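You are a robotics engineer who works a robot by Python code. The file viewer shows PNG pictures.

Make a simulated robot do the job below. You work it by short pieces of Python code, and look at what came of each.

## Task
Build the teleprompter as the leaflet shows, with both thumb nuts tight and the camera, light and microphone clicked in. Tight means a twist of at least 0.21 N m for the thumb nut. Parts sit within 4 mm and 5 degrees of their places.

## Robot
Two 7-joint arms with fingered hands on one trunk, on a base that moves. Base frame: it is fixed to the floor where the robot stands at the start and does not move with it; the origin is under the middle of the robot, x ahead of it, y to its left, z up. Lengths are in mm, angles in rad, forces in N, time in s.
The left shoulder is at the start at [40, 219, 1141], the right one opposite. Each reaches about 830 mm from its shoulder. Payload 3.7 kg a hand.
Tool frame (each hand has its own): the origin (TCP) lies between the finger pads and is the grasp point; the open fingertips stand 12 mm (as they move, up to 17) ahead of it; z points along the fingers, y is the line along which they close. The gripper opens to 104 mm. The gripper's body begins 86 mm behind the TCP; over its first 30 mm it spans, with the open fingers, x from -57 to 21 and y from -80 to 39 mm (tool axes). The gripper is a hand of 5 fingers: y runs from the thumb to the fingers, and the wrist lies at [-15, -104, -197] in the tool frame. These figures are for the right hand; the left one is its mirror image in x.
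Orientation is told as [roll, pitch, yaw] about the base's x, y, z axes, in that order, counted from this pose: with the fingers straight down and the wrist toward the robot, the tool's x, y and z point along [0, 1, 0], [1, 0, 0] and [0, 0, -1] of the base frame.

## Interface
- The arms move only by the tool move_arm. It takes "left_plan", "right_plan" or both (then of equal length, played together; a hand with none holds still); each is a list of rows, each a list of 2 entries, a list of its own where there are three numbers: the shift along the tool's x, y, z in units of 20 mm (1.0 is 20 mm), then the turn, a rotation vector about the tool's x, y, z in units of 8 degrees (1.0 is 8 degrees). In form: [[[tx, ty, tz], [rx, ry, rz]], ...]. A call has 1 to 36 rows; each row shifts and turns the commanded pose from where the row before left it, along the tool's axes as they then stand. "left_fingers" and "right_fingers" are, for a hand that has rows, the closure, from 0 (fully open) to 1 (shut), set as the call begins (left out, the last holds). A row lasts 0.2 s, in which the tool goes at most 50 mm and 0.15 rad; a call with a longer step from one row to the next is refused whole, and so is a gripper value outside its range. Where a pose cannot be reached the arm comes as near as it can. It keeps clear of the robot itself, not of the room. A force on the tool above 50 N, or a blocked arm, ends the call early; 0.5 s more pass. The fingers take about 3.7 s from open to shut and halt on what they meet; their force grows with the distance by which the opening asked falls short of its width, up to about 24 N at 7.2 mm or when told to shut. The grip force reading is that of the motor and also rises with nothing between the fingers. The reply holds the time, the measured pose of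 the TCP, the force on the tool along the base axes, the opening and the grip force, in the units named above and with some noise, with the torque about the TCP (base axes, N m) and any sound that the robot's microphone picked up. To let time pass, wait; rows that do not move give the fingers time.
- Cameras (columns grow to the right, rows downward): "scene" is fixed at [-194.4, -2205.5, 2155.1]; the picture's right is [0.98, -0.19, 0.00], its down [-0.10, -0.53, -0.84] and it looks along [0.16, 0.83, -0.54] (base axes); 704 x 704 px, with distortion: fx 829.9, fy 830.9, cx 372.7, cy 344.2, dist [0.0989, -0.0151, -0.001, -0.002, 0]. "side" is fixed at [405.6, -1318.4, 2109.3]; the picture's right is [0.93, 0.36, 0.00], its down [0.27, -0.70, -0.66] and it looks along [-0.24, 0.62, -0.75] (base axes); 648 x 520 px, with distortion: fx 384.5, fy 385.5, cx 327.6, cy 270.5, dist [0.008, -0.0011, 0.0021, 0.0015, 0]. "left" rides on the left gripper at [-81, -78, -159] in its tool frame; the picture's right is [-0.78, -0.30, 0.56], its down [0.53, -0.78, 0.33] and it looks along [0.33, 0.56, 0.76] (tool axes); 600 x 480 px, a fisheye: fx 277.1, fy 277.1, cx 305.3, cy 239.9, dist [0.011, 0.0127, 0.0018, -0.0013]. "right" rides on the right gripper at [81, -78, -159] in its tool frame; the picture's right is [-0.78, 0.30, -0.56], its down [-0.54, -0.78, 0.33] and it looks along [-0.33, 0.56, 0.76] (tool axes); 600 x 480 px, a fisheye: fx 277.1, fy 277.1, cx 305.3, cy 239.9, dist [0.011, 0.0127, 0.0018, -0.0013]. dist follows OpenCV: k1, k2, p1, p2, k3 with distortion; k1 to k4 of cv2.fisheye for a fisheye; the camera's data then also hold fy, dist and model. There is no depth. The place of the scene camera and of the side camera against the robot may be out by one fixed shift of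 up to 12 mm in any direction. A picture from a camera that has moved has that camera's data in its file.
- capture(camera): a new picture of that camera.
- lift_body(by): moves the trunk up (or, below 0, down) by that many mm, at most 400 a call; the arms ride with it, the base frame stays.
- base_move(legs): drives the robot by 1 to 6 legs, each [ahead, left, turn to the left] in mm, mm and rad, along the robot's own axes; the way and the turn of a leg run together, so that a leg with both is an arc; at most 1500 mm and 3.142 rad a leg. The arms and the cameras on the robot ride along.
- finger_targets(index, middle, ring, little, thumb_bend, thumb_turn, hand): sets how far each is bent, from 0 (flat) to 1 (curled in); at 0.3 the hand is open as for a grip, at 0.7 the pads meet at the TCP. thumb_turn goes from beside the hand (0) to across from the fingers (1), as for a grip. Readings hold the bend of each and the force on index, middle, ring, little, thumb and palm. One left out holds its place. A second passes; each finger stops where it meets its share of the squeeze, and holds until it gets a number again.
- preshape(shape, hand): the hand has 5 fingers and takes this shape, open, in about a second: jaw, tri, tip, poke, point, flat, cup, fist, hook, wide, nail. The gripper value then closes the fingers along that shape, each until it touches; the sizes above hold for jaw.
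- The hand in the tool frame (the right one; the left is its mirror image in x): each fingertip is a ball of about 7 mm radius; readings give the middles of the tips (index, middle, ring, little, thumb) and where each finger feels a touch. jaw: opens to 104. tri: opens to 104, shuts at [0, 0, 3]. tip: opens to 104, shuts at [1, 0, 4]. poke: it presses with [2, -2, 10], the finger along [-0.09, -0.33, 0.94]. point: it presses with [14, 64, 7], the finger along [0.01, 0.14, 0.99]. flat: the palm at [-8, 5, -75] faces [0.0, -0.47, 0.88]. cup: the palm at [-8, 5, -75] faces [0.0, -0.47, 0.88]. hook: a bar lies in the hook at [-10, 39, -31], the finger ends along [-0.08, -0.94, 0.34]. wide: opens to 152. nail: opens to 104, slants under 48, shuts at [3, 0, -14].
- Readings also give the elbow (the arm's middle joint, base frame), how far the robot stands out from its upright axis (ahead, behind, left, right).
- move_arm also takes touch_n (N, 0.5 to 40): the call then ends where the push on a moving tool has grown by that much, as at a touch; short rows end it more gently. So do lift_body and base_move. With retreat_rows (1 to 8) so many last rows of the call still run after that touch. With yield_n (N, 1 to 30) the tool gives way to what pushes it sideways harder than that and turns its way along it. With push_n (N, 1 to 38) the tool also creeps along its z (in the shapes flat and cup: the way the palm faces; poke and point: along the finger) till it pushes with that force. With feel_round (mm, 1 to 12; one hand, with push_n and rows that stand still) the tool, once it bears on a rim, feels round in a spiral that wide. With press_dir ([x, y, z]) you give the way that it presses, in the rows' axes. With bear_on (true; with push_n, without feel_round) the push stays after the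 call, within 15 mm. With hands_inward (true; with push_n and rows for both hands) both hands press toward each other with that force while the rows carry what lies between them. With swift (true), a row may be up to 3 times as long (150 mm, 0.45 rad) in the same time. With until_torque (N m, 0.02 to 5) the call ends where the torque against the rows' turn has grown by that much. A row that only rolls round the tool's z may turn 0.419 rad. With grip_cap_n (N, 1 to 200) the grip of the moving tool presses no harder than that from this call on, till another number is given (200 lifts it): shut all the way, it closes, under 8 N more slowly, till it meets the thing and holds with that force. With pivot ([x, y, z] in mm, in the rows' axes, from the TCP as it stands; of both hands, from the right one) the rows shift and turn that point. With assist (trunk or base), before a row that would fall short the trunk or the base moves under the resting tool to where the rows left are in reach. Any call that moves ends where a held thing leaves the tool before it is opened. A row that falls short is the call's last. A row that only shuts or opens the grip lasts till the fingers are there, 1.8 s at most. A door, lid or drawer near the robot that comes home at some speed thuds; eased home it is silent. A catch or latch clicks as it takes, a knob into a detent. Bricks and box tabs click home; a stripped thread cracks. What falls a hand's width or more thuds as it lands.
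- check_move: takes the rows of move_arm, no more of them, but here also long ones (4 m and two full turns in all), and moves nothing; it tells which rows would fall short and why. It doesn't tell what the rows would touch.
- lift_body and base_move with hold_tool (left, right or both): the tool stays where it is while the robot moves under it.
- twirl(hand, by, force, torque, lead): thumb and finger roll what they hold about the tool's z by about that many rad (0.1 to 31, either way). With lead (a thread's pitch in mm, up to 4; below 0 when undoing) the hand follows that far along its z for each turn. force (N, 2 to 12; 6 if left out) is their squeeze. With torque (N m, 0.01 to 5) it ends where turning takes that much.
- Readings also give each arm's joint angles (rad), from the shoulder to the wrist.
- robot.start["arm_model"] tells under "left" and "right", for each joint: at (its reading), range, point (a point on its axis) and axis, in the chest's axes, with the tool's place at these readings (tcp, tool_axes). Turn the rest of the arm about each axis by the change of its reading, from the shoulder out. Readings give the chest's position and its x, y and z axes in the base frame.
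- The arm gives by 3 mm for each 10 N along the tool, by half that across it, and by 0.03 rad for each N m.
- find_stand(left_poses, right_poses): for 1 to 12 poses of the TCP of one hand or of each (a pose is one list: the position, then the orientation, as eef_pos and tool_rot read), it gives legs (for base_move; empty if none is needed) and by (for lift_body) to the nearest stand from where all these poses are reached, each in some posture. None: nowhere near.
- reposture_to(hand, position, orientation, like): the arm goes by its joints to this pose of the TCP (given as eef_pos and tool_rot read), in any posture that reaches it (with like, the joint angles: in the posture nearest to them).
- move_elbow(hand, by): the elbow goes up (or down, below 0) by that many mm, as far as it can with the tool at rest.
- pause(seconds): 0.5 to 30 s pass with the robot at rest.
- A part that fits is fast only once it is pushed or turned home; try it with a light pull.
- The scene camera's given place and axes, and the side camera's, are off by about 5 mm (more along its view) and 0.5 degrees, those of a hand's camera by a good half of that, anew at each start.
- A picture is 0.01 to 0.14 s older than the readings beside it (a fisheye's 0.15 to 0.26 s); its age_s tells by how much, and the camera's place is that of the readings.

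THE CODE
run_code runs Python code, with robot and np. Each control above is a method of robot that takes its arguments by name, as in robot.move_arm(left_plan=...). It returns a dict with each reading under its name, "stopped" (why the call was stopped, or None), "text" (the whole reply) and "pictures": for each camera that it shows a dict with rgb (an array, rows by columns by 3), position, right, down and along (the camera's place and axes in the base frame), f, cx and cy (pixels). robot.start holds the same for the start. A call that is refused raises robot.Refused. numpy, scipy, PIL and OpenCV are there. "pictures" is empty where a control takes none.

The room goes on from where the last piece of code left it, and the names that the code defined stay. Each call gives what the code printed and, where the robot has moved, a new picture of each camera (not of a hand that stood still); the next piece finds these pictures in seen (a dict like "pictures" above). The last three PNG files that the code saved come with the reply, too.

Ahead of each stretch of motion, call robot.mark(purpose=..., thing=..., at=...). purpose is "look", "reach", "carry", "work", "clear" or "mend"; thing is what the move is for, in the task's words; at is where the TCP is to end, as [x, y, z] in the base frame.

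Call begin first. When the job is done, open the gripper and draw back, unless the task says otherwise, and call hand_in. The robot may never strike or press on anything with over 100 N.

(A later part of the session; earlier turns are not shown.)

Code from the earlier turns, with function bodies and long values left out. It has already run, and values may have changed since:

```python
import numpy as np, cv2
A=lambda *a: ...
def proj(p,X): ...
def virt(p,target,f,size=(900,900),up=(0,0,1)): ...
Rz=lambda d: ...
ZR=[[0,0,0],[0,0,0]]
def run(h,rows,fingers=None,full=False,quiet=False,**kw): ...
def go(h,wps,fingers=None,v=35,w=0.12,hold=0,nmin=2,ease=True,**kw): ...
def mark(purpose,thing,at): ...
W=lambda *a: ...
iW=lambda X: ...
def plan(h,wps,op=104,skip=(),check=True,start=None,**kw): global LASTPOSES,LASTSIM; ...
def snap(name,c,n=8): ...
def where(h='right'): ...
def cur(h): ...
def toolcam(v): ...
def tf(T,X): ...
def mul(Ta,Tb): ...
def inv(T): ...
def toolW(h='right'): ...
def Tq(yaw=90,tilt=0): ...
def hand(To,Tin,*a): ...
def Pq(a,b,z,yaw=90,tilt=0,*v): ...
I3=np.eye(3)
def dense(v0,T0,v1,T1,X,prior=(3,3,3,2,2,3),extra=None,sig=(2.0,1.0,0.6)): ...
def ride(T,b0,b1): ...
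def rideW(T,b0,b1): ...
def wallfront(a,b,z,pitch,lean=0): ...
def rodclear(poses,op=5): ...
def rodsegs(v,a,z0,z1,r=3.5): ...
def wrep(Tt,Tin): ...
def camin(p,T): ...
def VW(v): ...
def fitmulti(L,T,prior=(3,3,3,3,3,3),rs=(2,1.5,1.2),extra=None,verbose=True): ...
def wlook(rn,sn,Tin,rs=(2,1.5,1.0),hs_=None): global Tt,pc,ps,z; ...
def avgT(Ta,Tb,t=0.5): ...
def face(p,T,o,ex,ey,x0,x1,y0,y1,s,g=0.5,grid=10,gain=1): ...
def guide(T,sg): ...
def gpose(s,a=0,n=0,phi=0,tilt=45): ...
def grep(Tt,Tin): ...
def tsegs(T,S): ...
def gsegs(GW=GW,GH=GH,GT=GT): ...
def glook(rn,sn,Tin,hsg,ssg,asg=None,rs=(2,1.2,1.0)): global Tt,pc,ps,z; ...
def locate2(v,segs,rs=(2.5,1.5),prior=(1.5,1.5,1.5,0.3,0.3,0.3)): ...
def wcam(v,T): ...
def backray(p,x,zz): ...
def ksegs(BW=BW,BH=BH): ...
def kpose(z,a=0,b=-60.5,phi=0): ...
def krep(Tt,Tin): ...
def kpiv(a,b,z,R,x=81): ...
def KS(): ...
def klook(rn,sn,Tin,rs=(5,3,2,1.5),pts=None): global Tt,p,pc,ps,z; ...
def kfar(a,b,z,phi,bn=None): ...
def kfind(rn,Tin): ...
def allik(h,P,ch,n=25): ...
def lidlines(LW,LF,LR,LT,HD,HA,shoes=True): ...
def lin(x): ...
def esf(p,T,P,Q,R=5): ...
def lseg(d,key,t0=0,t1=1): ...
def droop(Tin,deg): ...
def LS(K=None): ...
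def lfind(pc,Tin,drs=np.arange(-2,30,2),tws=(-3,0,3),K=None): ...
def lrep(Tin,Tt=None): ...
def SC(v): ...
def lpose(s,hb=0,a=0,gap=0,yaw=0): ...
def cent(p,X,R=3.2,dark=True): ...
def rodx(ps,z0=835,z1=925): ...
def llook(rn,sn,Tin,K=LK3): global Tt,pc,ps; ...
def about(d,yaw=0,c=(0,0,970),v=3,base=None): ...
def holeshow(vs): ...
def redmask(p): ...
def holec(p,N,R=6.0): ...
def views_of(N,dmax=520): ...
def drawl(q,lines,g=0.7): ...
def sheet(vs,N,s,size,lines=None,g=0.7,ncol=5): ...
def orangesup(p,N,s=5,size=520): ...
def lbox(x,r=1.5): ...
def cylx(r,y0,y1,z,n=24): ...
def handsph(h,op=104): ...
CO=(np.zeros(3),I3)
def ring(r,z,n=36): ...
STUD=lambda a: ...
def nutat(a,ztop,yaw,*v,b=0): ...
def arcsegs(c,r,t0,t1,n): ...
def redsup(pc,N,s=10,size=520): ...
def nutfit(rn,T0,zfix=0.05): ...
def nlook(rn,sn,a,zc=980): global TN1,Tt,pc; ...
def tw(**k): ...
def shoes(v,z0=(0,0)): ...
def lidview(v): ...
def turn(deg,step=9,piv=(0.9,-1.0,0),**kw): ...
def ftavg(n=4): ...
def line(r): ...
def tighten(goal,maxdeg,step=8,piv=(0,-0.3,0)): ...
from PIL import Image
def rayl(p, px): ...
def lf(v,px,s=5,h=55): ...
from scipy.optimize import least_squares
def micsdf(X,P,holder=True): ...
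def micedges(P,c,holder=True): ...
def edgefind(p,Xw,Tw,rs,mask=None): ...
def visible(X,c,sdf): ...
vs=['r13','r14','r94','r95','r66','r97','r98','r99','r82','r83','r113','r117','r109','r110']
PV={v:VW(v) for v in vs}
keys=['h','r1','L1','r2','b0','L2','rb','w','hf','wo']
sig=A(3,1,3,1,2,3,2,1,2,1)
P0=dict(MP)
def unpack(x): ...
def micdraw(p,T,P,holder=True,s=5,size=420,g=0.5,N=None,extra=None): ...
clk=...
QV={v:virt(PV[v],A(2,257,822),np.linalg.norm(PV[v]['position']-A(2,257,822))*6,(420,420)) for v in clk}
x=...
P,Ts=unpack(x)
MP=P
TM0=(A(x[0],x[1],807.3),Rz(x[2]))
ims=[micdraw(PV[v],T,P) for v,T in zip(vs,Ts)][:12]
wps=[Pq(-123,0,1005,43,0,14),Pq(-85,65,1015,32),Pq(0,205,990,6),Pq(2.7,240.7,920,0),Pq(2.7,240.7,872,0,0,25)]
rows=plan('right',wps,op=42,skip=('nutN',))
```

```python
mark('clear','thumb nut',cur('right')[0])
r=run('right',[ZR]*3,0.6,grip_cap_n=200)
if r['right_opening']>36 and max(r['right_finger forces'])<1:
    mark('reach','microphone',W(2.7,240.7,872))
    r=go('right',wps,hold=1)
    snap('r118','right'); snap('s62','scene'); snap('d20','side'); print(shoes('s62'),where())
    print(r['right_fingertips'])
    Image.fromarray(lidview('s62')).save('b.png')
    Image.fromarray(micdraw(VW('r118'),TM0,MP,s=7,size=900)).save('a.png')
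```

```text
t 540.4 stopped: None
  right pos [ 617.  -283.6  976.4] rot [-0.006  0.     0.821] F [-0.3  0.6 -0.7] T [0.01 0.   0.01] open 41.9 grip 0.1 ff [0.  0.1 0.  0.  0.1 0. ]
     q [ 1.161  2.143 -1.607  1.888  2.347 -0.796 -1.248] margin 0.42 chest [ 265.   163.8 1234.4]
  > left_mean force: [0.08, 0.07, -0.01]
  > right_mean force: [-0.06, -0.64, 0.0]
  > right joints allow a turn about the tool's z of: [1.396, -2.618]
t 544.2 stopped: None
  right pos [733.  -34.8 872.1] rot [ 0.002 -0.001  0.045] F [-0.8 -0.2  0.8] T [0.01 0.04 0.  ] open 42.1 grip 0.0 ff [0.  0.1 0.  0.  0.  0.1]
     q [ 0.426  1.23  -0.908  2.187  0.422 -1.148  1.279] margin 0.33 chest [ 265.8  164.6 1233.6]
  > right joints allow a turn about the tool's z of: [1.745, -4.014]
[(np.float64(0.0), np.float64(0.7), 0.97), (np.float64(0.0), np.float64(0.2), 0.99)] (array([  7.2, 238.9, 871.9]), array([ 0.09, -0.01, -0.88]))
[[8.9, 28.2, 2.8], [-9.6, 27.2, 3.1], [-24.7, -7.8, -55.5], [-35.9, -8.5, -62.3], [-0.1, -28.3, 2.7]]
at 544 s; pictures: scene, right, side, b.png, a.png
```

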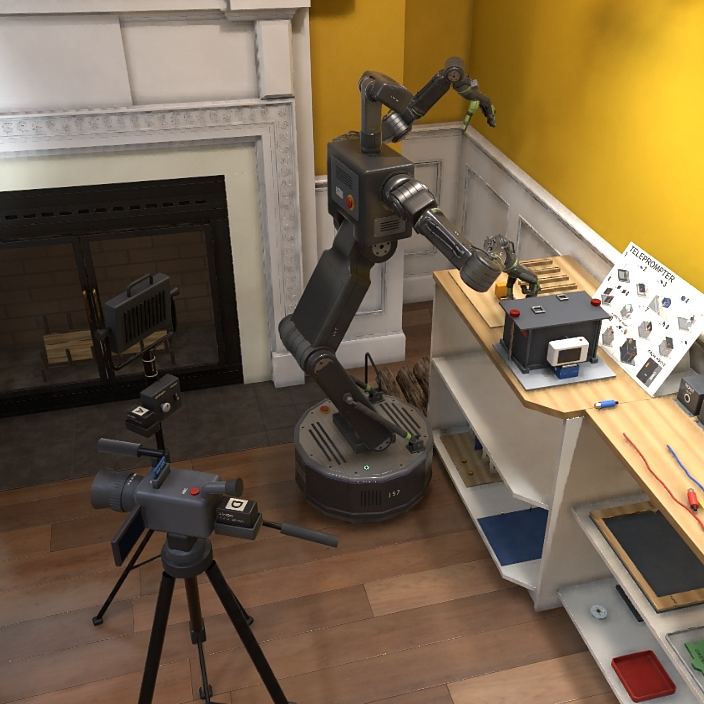

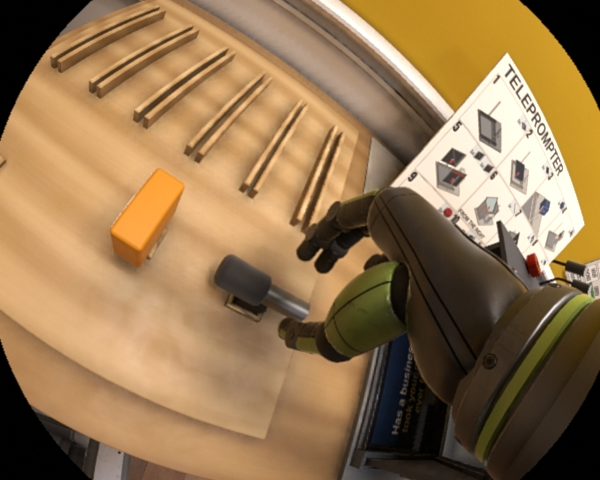

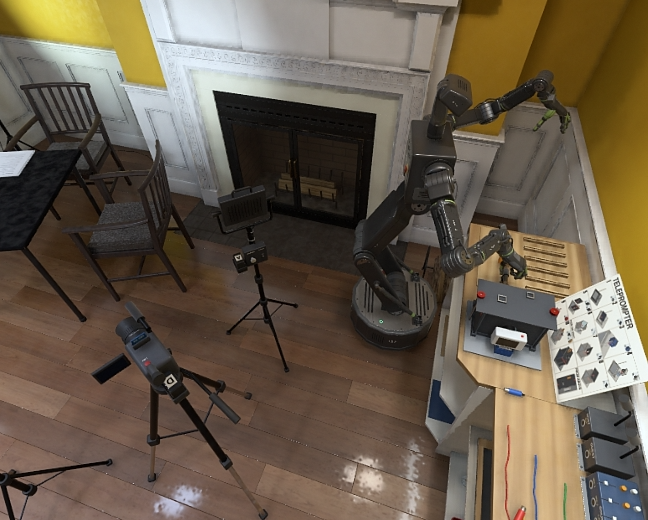

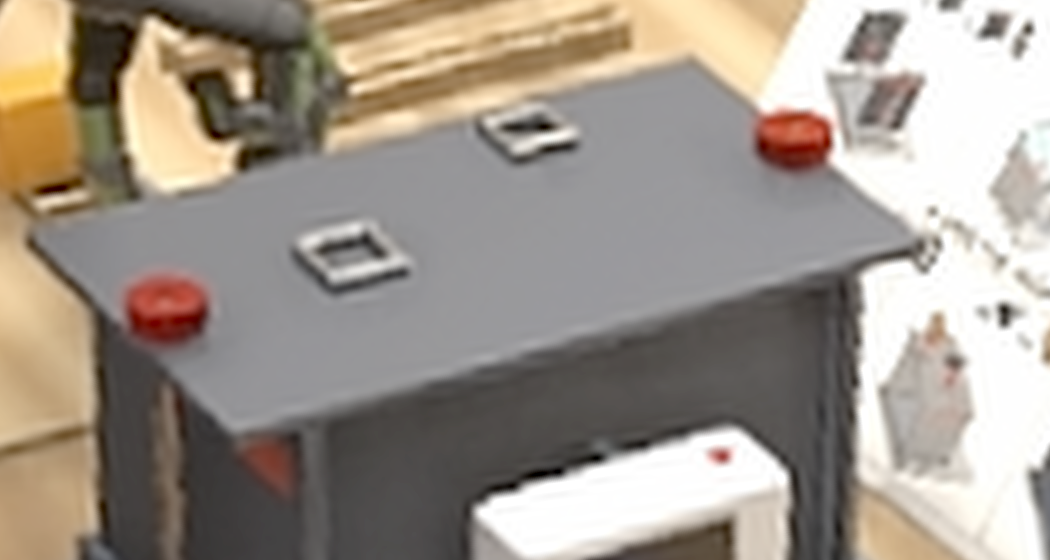

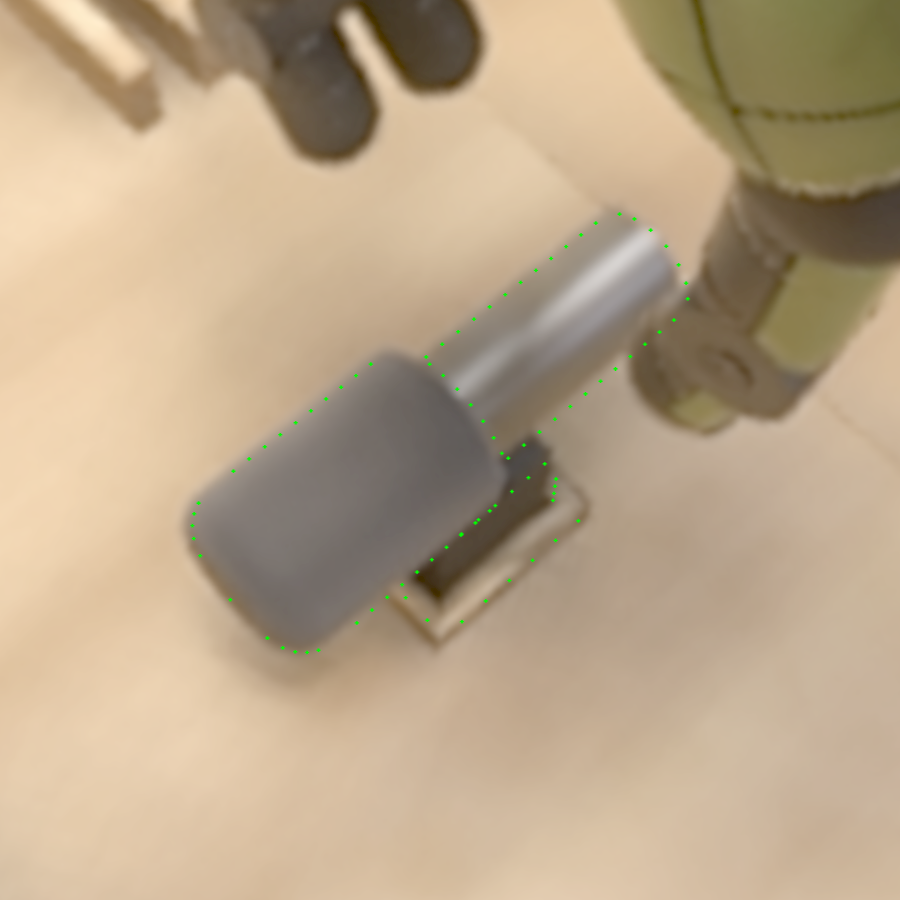

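```python
from scipy.spatial.transform import Rotation as Rot
def fitmic(v,T0,prior=(3,3,1.5,0.5,0.5,2),holder=True,labs=('tube','foam','nose','end','junc','fv','fb'),rss=(3,2,1.3),mask=None,piv=None):
    p=toolcam(v); x=np.zeros(6); piv=A(0,-16,MP['h']) if piv is None else piv
    def Tx(x):
        R=Rot.from_rotvec(np.radians(x[3:])).as_matrix(); return mul(T0,(piv-R@piv+x[:3],R))
    for rs in rss:
        T=Tx(x); c=tf(inv(T),p['position']); X,Tn,Lb=micedges(MP,c,holder); u,n,okk=edgefind(p,tf(T,X),Tn@T[1].T,rs,mask); okk&=visible(X,c,lambda Y:micsdf(Y,MP,holder))&np.isin(Lb,labs)
        s_=least_squares(lambda x:np.r_[(((proj(p,tf(Tx(x),X))-u)*n).sum(1))[okk]/0.4,x/A(*prior)],x,loss='soft_l1'); x=s_.x
    print('fit',x.round(2),'n',okk.sum(),'med',np.median(abs(s_.fun)).round(2)); return Tx(x)
Tt=toolW('right'); Tm=fitmic('r118',mul(inv(Tt),TM0))
print(Tm[0].round(2),tf(Tm,A(0,-16.5,31)).round(2)); print(Tm[1].round(3))
Image.fromarray(micdraw(toolcam('r118'),Tm,MP,s=7,size=900)).save('a.png')
print(mul(Tt,Tm))
```

```text
fit [ 0.44 -0.99  1.16 -0.78 -0.23 -0.17] n 70 med 0.73
[16.84 -4.21 63.67] [ 0.81 -4.09 32.43]
[[ 0.015  1.     0.015]
 [ 1.    -0.015 -0.004]
 [-0.004  0.015 -1.   ]]
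(array([  3.281, 255.87 , 808.244]), array([[ 1.   ,  0.   , -0.004],
       [-0.   ,  1.   ,  0.014],
       [ 0.004, -0.014,  1.   ]]))
at 544 s; pictures: a.png
```

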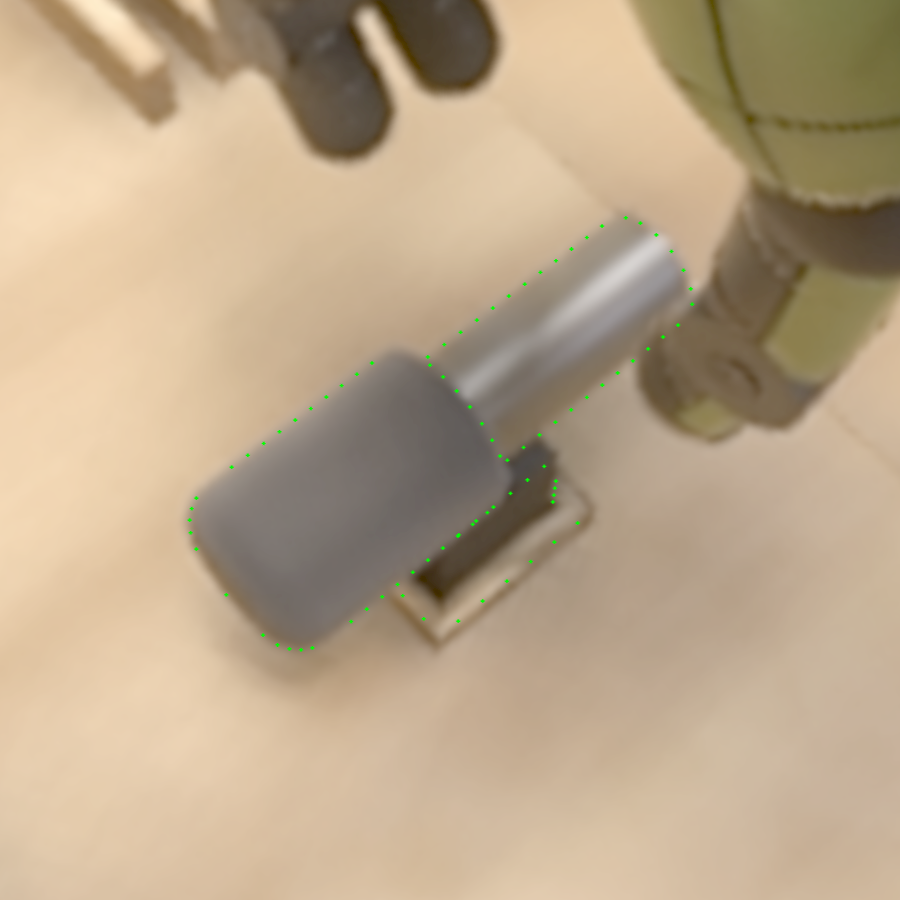

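```python
Tmw=mul(Tt,Tm); g=tf(Tmw,A(0,-17,31)); print(g)
wps=[Pq(g[0]+0.4,g[1],g[2]+16,0.05,0,10),Pq(g[0]+0.4,g[1],g[2]+3.2,0.05,0,7)]
mark('reach','microphone',wps[-1][0])
r=go('right',wps,fingers=0.7,hold=1)
snap('r119','right'); Tt=toolW('right'); print(where(), r['right_fingertips'])
Tm=fitmic('r119',mul(inv(Tt),(Tmw[0],np.eye(3))),labs=('foam','nose','junc','fv','end'))
print(Tm[0].round(2),tf(Tm,A(0,-17,31)).round(2)); print(Tm[1].round(3))
Image.fromarray(micdraw(toolcam('r119'),Tm,MP,s=7,size=900)).save('a.png')
```

```text
[  3.154 239.291 839.471]
t 545.8 stopped: None
  right pos [728.5 -34.4 843.4] rot [-0.001  0.002  0.057] F [-0.7 -0.5  0.4] T [ 0.   -0.01  0.  ] open 29.9 grip 0.1 ff [0.  0.  0.  0.1 0.1 0. ]
     q [ 0.375  1.201 -0.932  2.14   0.346 -1.093  1.297] margin 0.37 chest [ 265.8  164.6 1233.6]
  > right joints allow a turn about the tool's z of: [1.92, -0.698]
(array([  3.7, 238.9, 843. ]), array([-0.  ,  0.16, -0.22])) [[9.2, 22.0, 4.4], [-8.4, 22.8, 4.1], [-24.7, -7.8, -55.5], [-35.9, -8.5, -62.3], [-0.4, -23.2, 3.6]]
fit [-0.53 -0.03  0.06 -0.15  0.22 -1.31] n 47 med 0.41
[16.81 -0.72 34.76] [-0.1  -1.    3.72]
[[-0.019  1.     0.003]
 [ 1.     0.019  0.001]
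 [ 0.001  0.003 -1.   ]]
at 546 s; pictures: scene, right, side, a.png
```

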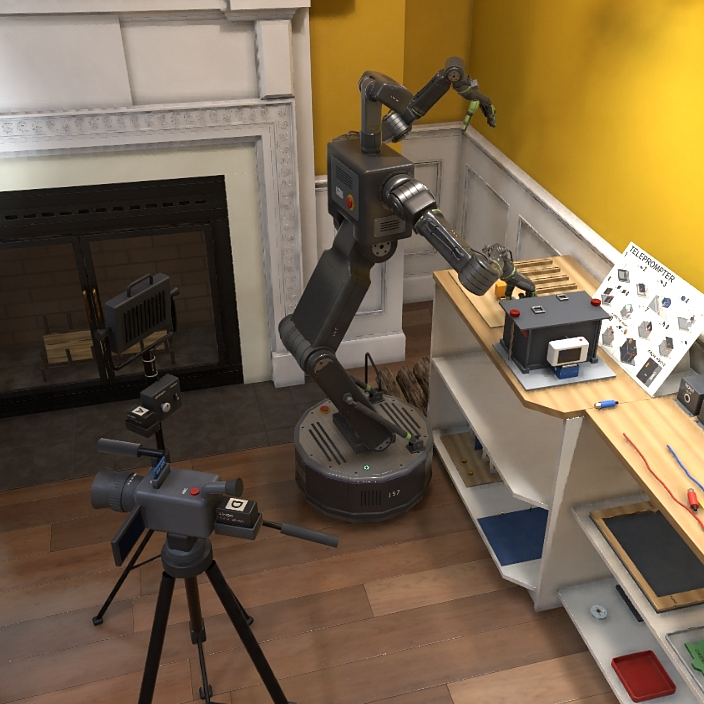

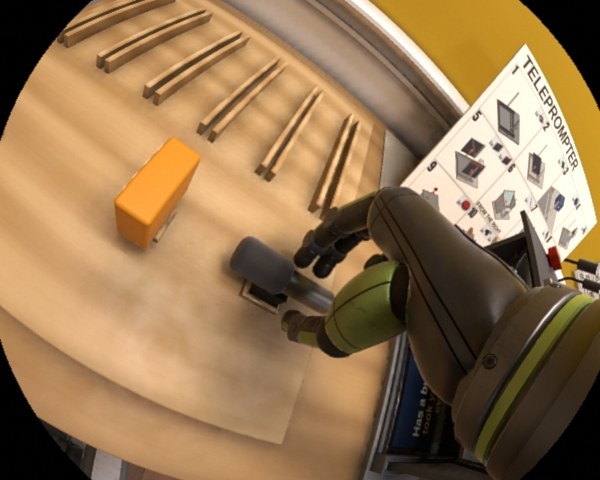

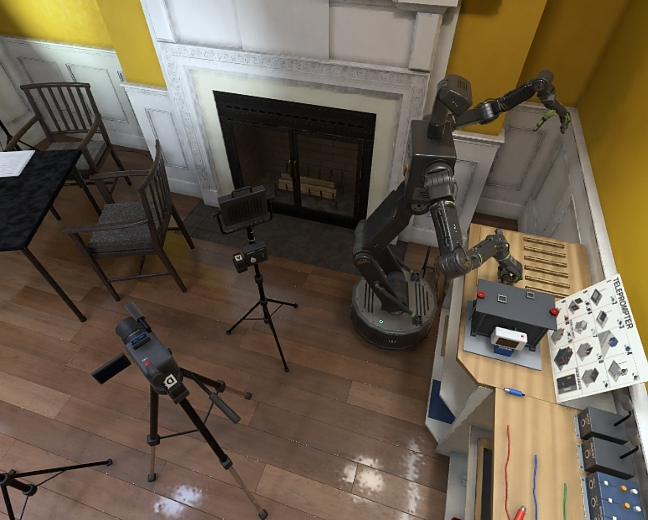

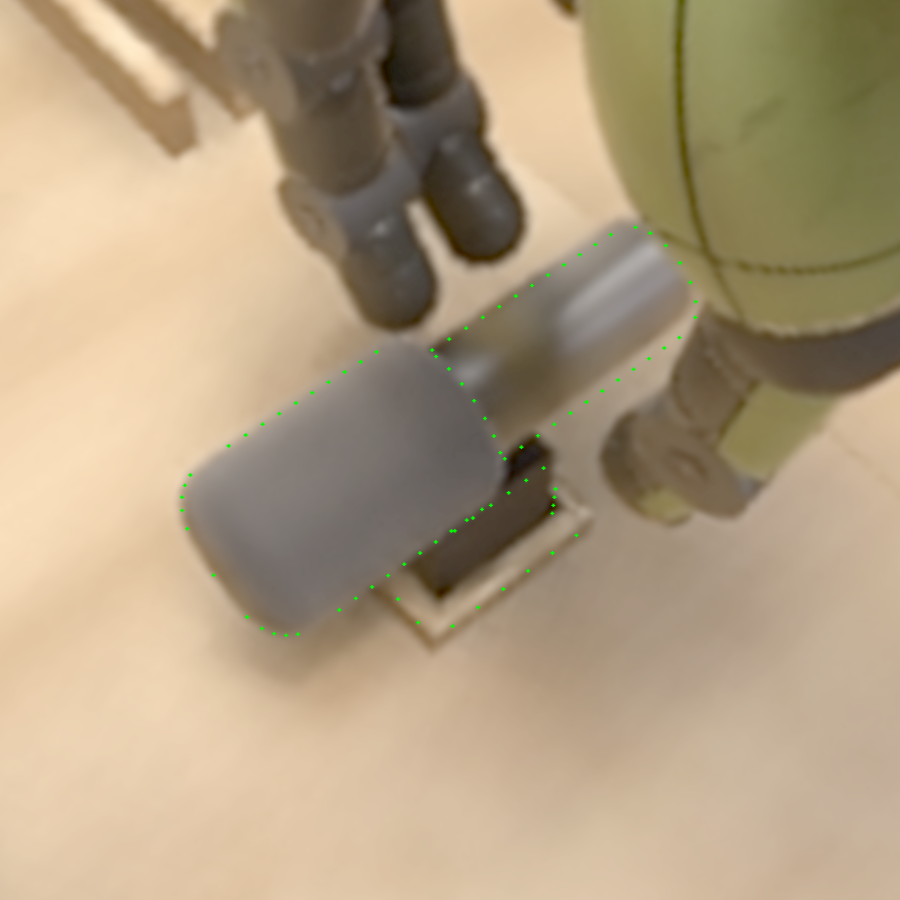

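```python
r=run('right',[[[0,0,0.025],[0,0,0]]]+[ZR]*4,1.0,grip_cap_n=14)
print(r['right_fingertips'])
snap('r120','right'); Tt=toolW('right'); print(where())
def eul(Tm):
    R=Tq(0,0)@Tm[1]; return np.degrees(Rot.from_matrix(R).as_rotvec()).round(2)
Tm1=fitmic('r120',Tm,prior=(2,2,1.5,3,3,3),labs=('foam','nose','junc','fv','end'))
print(Tm1[0].round(2),tf(Tm1,A(0,-17,31)).round(2),eul(Tm1))
Image.fromarray(np.hstack([micdraw(toolcam('r120'),Tm,MP,s=7,size=800),micdraw(toolcam('r120'),Tm1,MP,s=7,size=800)])).save('a.png')
```

```text
t 548.2 stopped: None
  right pos [729.2 -34.1 843.6] rot [0.001 0.002 0.057] F [ 1.3  0.8 -1.1] T [-0.02 -0.03 -0.02] open 9.8 grip 14.8 ff [ 9.7  6.   0.   0.1 15.2  0.1]
     q [ 0.375  1.199 -0.932  2.136  0.347 -1.089  1.295] margin 0.38 chest [ 265.8  164.7 1233.6]
  > left_mean force: [-0.14, -0.17, 0.15]
  > right_mean force: [0.52, 0.43, 0.27]
  > right_touch: [[9.2, 6.6, 4.8], [-9.9, 8.8, 2.6], -, -, [0.7, -10.8, 2.5]]
  > right joints allow a turn about the tool's z of: [1.92, -0.698]
[[8.9, 11.3, 5.6], [-8.6, 12.2, 3.0], [-25.1, -7.3, -65.1], [-35.9, -7.3, -69.6], [-0.5, -14.8, 3.0]]
(array([  3.5, 239.2, 842.5]), array([ 0.09,  0.15, -0.23]))
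fit [-2.12  0.46  1.88 -0.02 -2.5   2.51] n 47 med 0.83
[17.31 -2.17 32.87] [ 0.4  -3.07  1.83] [-0.19 -2.44  1.43]
at 548 s; pictures: scene, right, side, a.png
```

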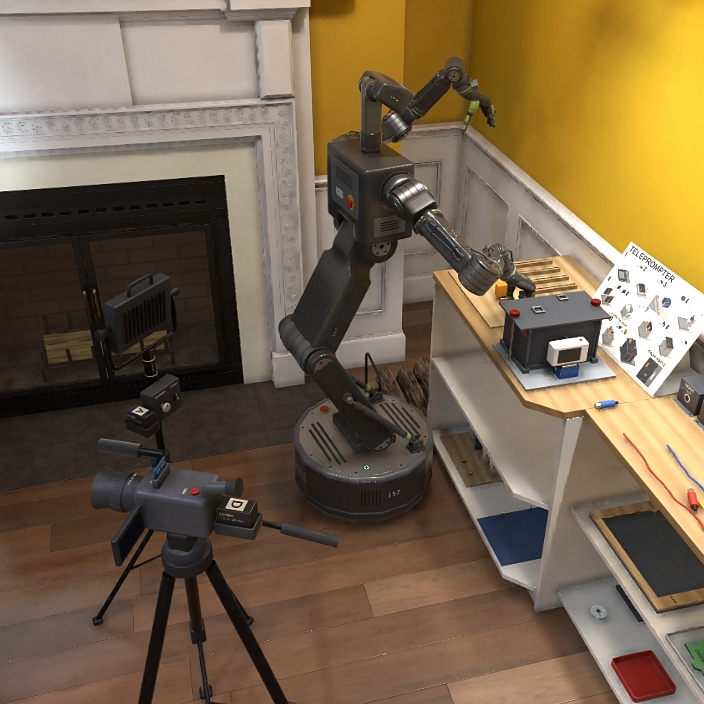

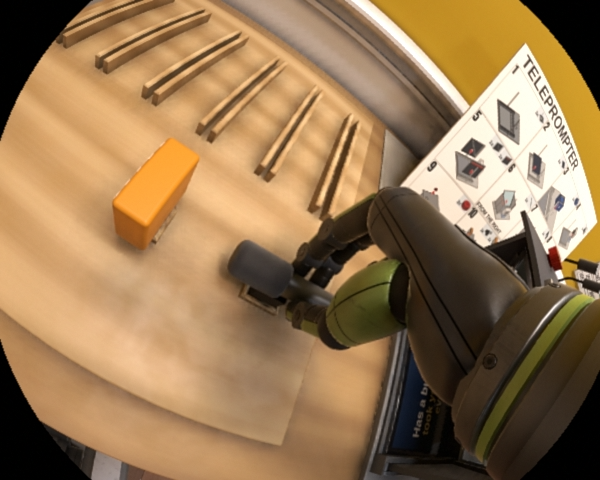

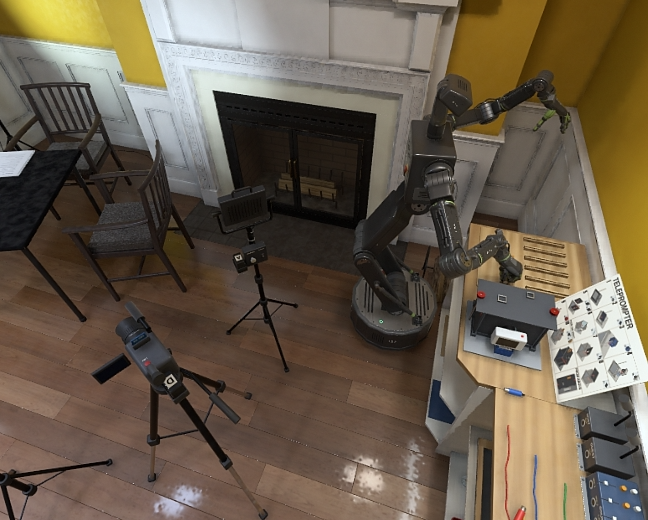

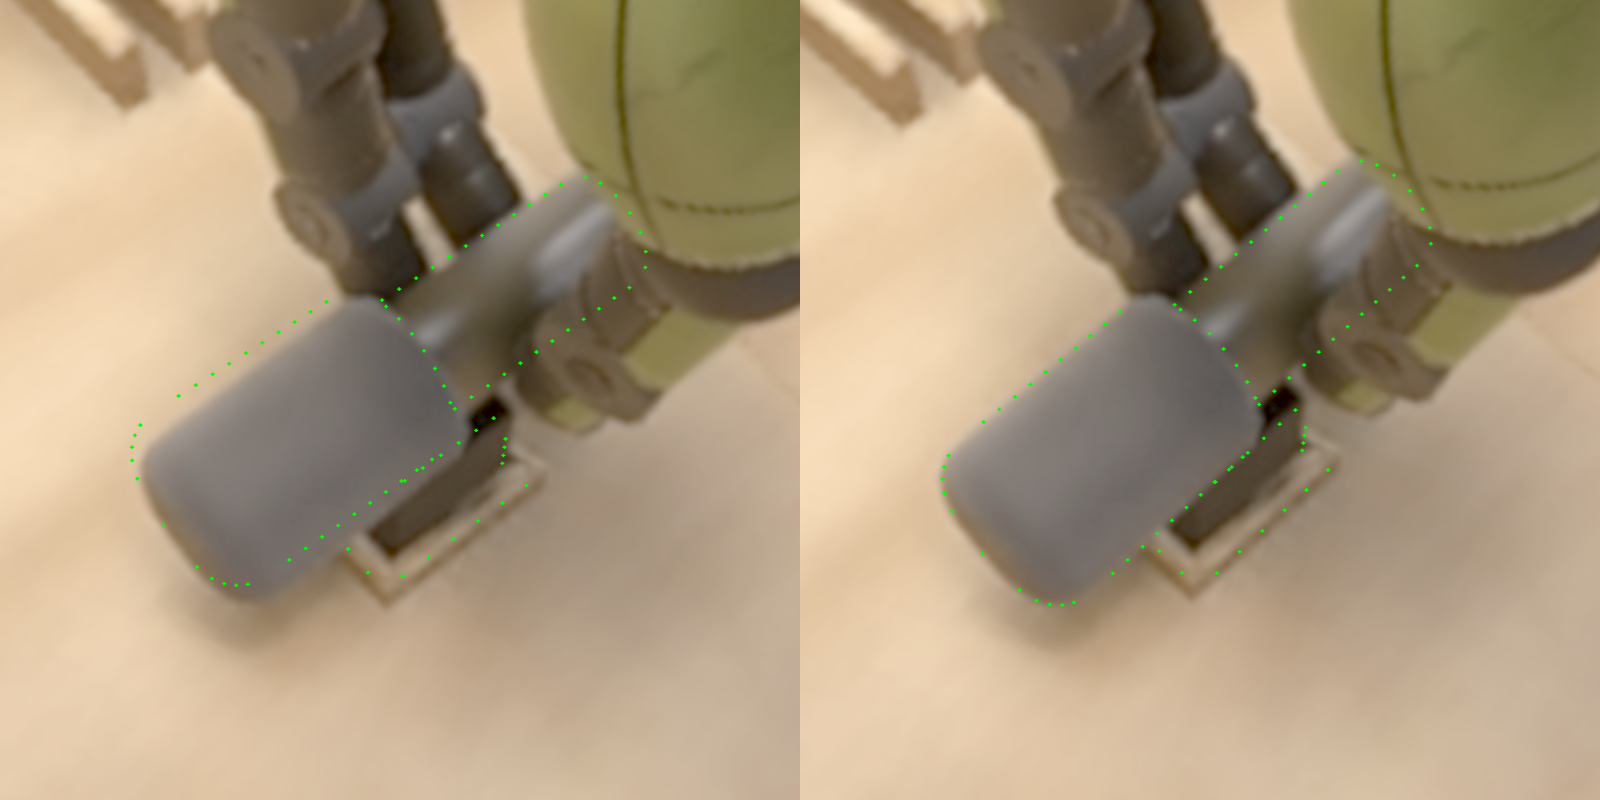

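```python
p=toolW('right')[0]
wps=[Pq(p[0],p[1],p[2]+18,-0.2,0,7),Pq(p[0],p[1]-8,940,0),Pq(-5,175,1025,-0.5),Pq(-40,30,1032,-1),Pq(-48.5,-8.3,1014,-1.4,0,15)]
rows=plan('right',wps,op=20,skip=('mic',)); print(len(rows),LASTSIM)
print(np.round([iW(p) for p,R in LASTPOSES]))
```

```text
right rows 17 clear (25.8, 'mat', 10, 0) ikerr 0.0 margin 0.18 q [ 0.69  2.14 -1.19  2.04  1.59 -0.39  0.32]
check: every row is in reach
17 ((25.8, 'mat', 10, 0), np.float64(1.3768320580853188e-06), np.float64(0.1772619545155707), array([ 0.686,  2.14 , -1.19 ,  2.039,  1.593, -0.394,  0.316]), True)
[[   3.  239.  844.]
 [   3.  239.  849.]
 [   3.  239.  858.]
 [   3.  237.  878.]
 [   3.  234.  909.]
 [   3.  226.  942.]
 [   0.  210.  972.]
 [  -3.  190. 1001.]
 [  -7.  166. 1020.]
 [ -15.  135. 1027.]
 [ -23.  101. 1029.]
 [ -31.   67. 1030.]
 [ -38.   38. 1030.]
 [ -43.   18. 1026.]
 [ -46.    5. 1020.]
 [ -48.   -5. 1016.]
 [ -49.   -8. 1014.]]
at 548 s; pictures: scene, side
```

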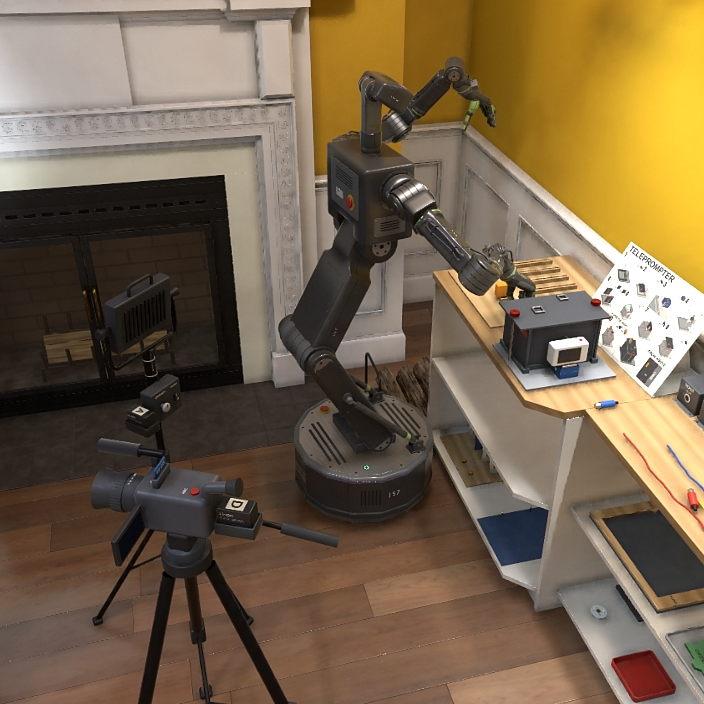

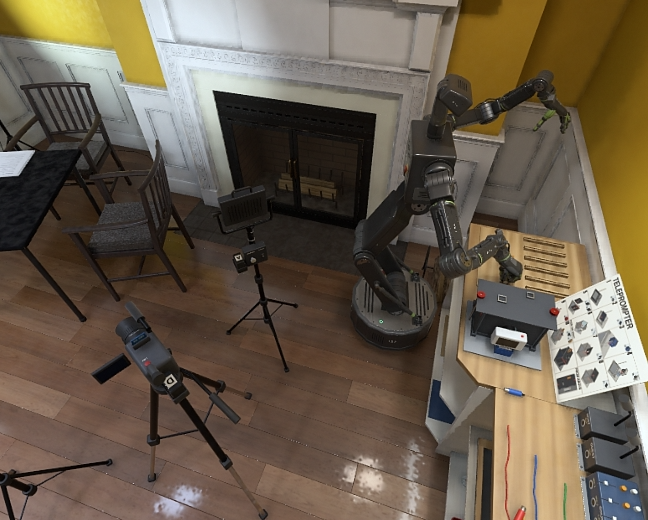

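```python
mark('carry','microphone',W(-48.5,-8.3,993))
r=go('right',[Pq(p[0],p[1],p[2]+16,-0.2,0,7),Pq(p[0],p[1]-3,p[2]+50,-0.2,0,20)],hold=0)
print(r['right_fingertips'])
snap('r121','right'); Tt=toolW('right'); print(where())
Tm1=fitmic('r121',Tm1,prior=(2,2,1.0,3,3,3),holder=False,labs=('foam','nose','junc','fv','fb'))
print(Tm1[0].round(2),tf(Tm1,A(0,-17,31)).round(2),eul(Tm1))
Image.fromarray(micdraw(toolcam('r121'),Tm1,MP,holder=False,s=10,size=1000)).save('a.png')
```

```text
t 550.1 stopped: None
  right pos [728.1 -36.8 893.3] rot [-0.002 -0.004  0.059] F [-0.2  0.  -0.6] T [0.   0.02 0.01] open 9.3 grip 14.3 ff [ 9.   5.7  0.   0.  14.9  0.1]
     q [ 0.435  1.276 -0.874  2.241  0.469 -1.164  1.264] margin 0.27 chest [ 265.8  164.5 1233.6]
  > right_touch: [[9.7, 6.5, 4.2], [-9.3, 8.1, 2.5], -, -, [-0.3, -9.7, 2.8]]
  > right joints allow a turn about the tool's z of: [1.745, -4.014]
[[8.9, 11.3, 5.6], [-9.6, 12.6, 4.1], [-25.0, -3.8, -65.7], [-37.0, -5.3, -70.3], [-0.5, -14.8, 3.0]]
(array([  3.4, 236.5, 892.6]), array([-0.09, -0.22, -0.12]))
fit [ 0.67  0.01 -0.25 -0.85 -0.25  1.85] n 50 med 0.41
[16.86 -1.84 33.34] [ 0.42 -2.35  2.04] [-1.07 -2.69  3.26]
at 550 s; pictures: scene, right, side, a.png
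```

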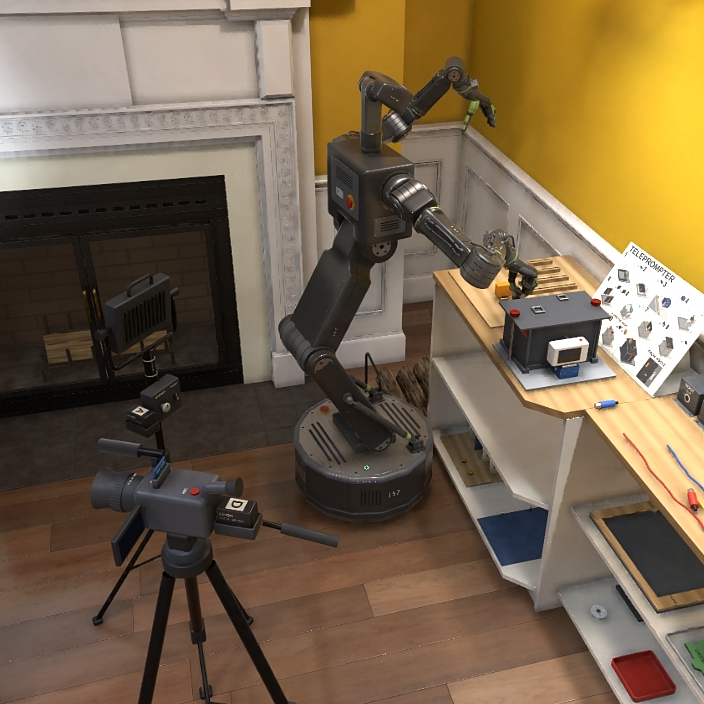

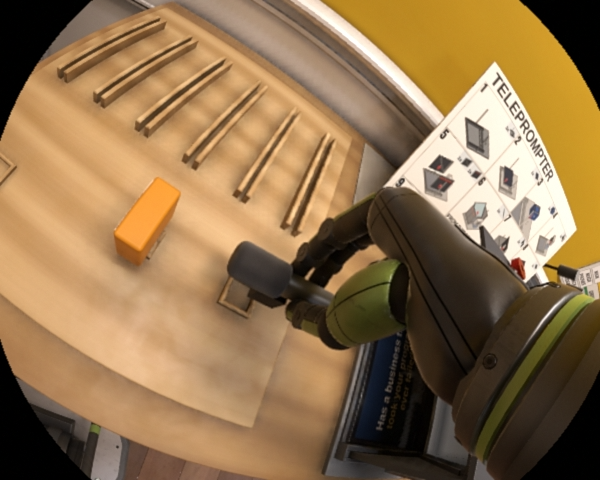

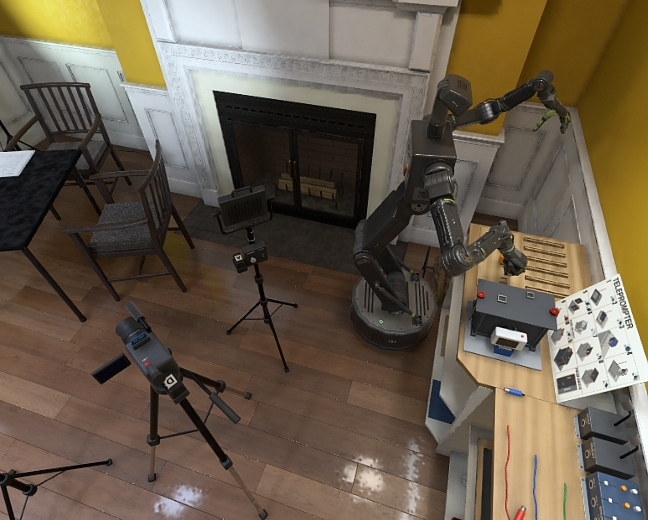

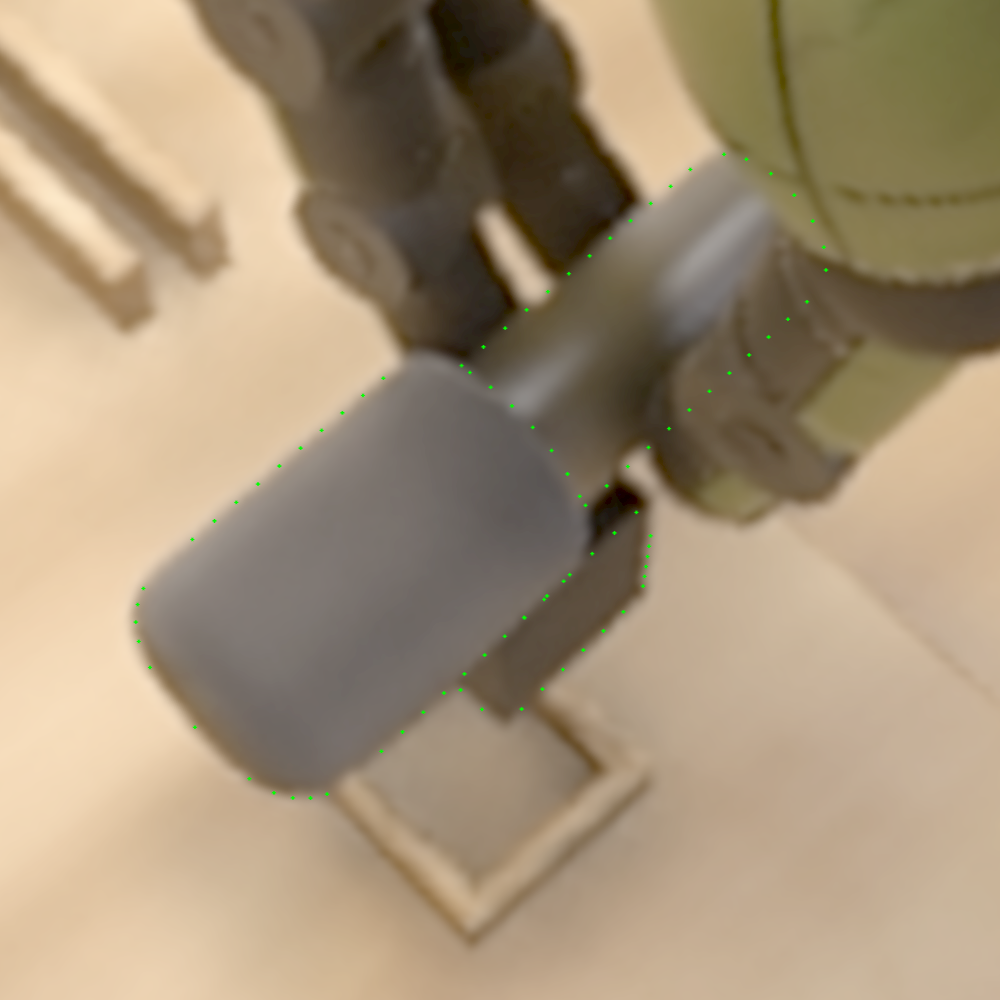

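```python
Tmh=Tm1; print(CO)
wps=[hand((A(0,240,920),I3),Tmh),hand((A(-8,190,992),I3),Tmh),hand((A(-42,45,998),I3),Tmh),hand((A(-50.5,9,980),I3),Tmh,15)]
rows=plan('right',wps,op=20,skip=('mic',)); print(len(rows),LASTSIM)
print(np.round([iW(p) for p,R in LASTPOSES]))
if LASTSIM[-1] and LASTSIM[2]>0.1:
    mark('carry','microphone',wps[-1][0])
    r=go('right',wps,hold=1)
    snap('r122','right'); snap('s63','scene'); snap('d21','side'); Tt=toolW('right'); print(where(),r['right_fingertips'])
    Tm1=fitmic('r122',Tmh,prior=(1,1,0.5,1,1,1),holder=False,labs=('foam','nose','junc','fv','fb'),rss=(1.5,1.2))
    print(Tm1[0].round(2),eul(Tm1)); print(mul(Tt,Tm1))
    def sq(c,w): return A(c)+np.array([[-w,-w,0],[w,-w,0],[w,w,0],[-w,w,0],[-w,-w,0]])
    Image.fromarray(micdraw(toolcam('r122'),Tm1,MP,holder=False,s=9,size=1000,N=tf(Tm1,A(0,0,5)),extra=[tf(inv(Tt),sq((-50.5,9,968),13.8))])).save('a.png')
    Image.fromarray(np.hstack([micdraw(VW(v),mul(Tt,Tm1),MP,holder=False,s=6,size=700,extra=[sq((-50.5,9,968),13.8)],g=0.7) for v in('s63','d21')])).save('b.png')
```

```text
(array([0., 0., 0.]), array([[1., 0., 0.],
       [0., 1., 0.],
       [0., 0., 1.]]))
right rows 14 clear (40.7, 'lid', 10, 13) ikerr 0.0 margin 0.21 q [ 0.73  2.11 -1.18  2.01  1.61 -0.5   0.33]
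check: every row is in reach
14 ((40.7, 'lid', 10, 13), np.float64(7.198486240281273e-07), np.float64(0.205708979897945), array([ 0.731,  2.107, -1.18 ,  2.015,  1.609, -0.499,  0.329]), True)
[[   3.  235.  901.]
 [   3.  229.  923.]
 [   2.  218.  954.]
 [  -1.  202.  982.]
 [  -4.  182. 1008.]
 [  -9.  157. 1023.]
 [ -16.  126. 1027.]
 [ -24.   94. 1028.]
 [ -32.   62. 1030.]
 [ -38.   34. 1029.]
 [ -42.   16. 1025.]
 [ -45.    3. 1019.]
 [ -47.   -5. 1015.]
 [ -48.   -9. 1013.]]
t 553.2 stopped: None
  right pos [ 694.9 -285.  1012.1] rot [0.012 0.047 0.003] F [ 0.5 -0.2 -1.5] T [-0.02 -0.01 -0.02] open 9.3 grip 13.6 ff [ 8.9  5.6  0.   0.  14.8  0.1]
     q [ 0.668  2.124 -1.157  2.021  1.62  -0.454  0.337] margin 0.44 chest [ 264.7  164.1 1234.6]
  > right_touch: [[8.7, 6.8, 4.0], [-8.5, 8.1, 2.8], -, -, [0.2, -9.7, 3.4]]
  > right joints allow a turn about the tool's z of: [0.0, 0.0]
(array([ -47.5,   -8.9, 1013.2]), array([ 0.78,  2.68, -3.29])) [[8.9, 11.3, 5.6], [-9.6, 12.6, 4.1], [-25.0, -3.8, -65.7], [-37.0, -5.3, -70.3], [-0.5, -14.8, 3.0]]
fit [-0.25  0.49  1.48  0.08  0.59  0.29] n 44 med 0.49
[17.38 -2.59 31.88] [-1.02 -2.1   3.55]
(array([-50.507,   9.16 , 981.76 ]), array([[ 1.   , -0.004,  0.01 ],
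       [ 0.004,  1.   ,  0.002],
       [-0.01 , -0.002,  1.   ]]))
at 553 s; pictures: scene, right, side, a.png, b.png
```

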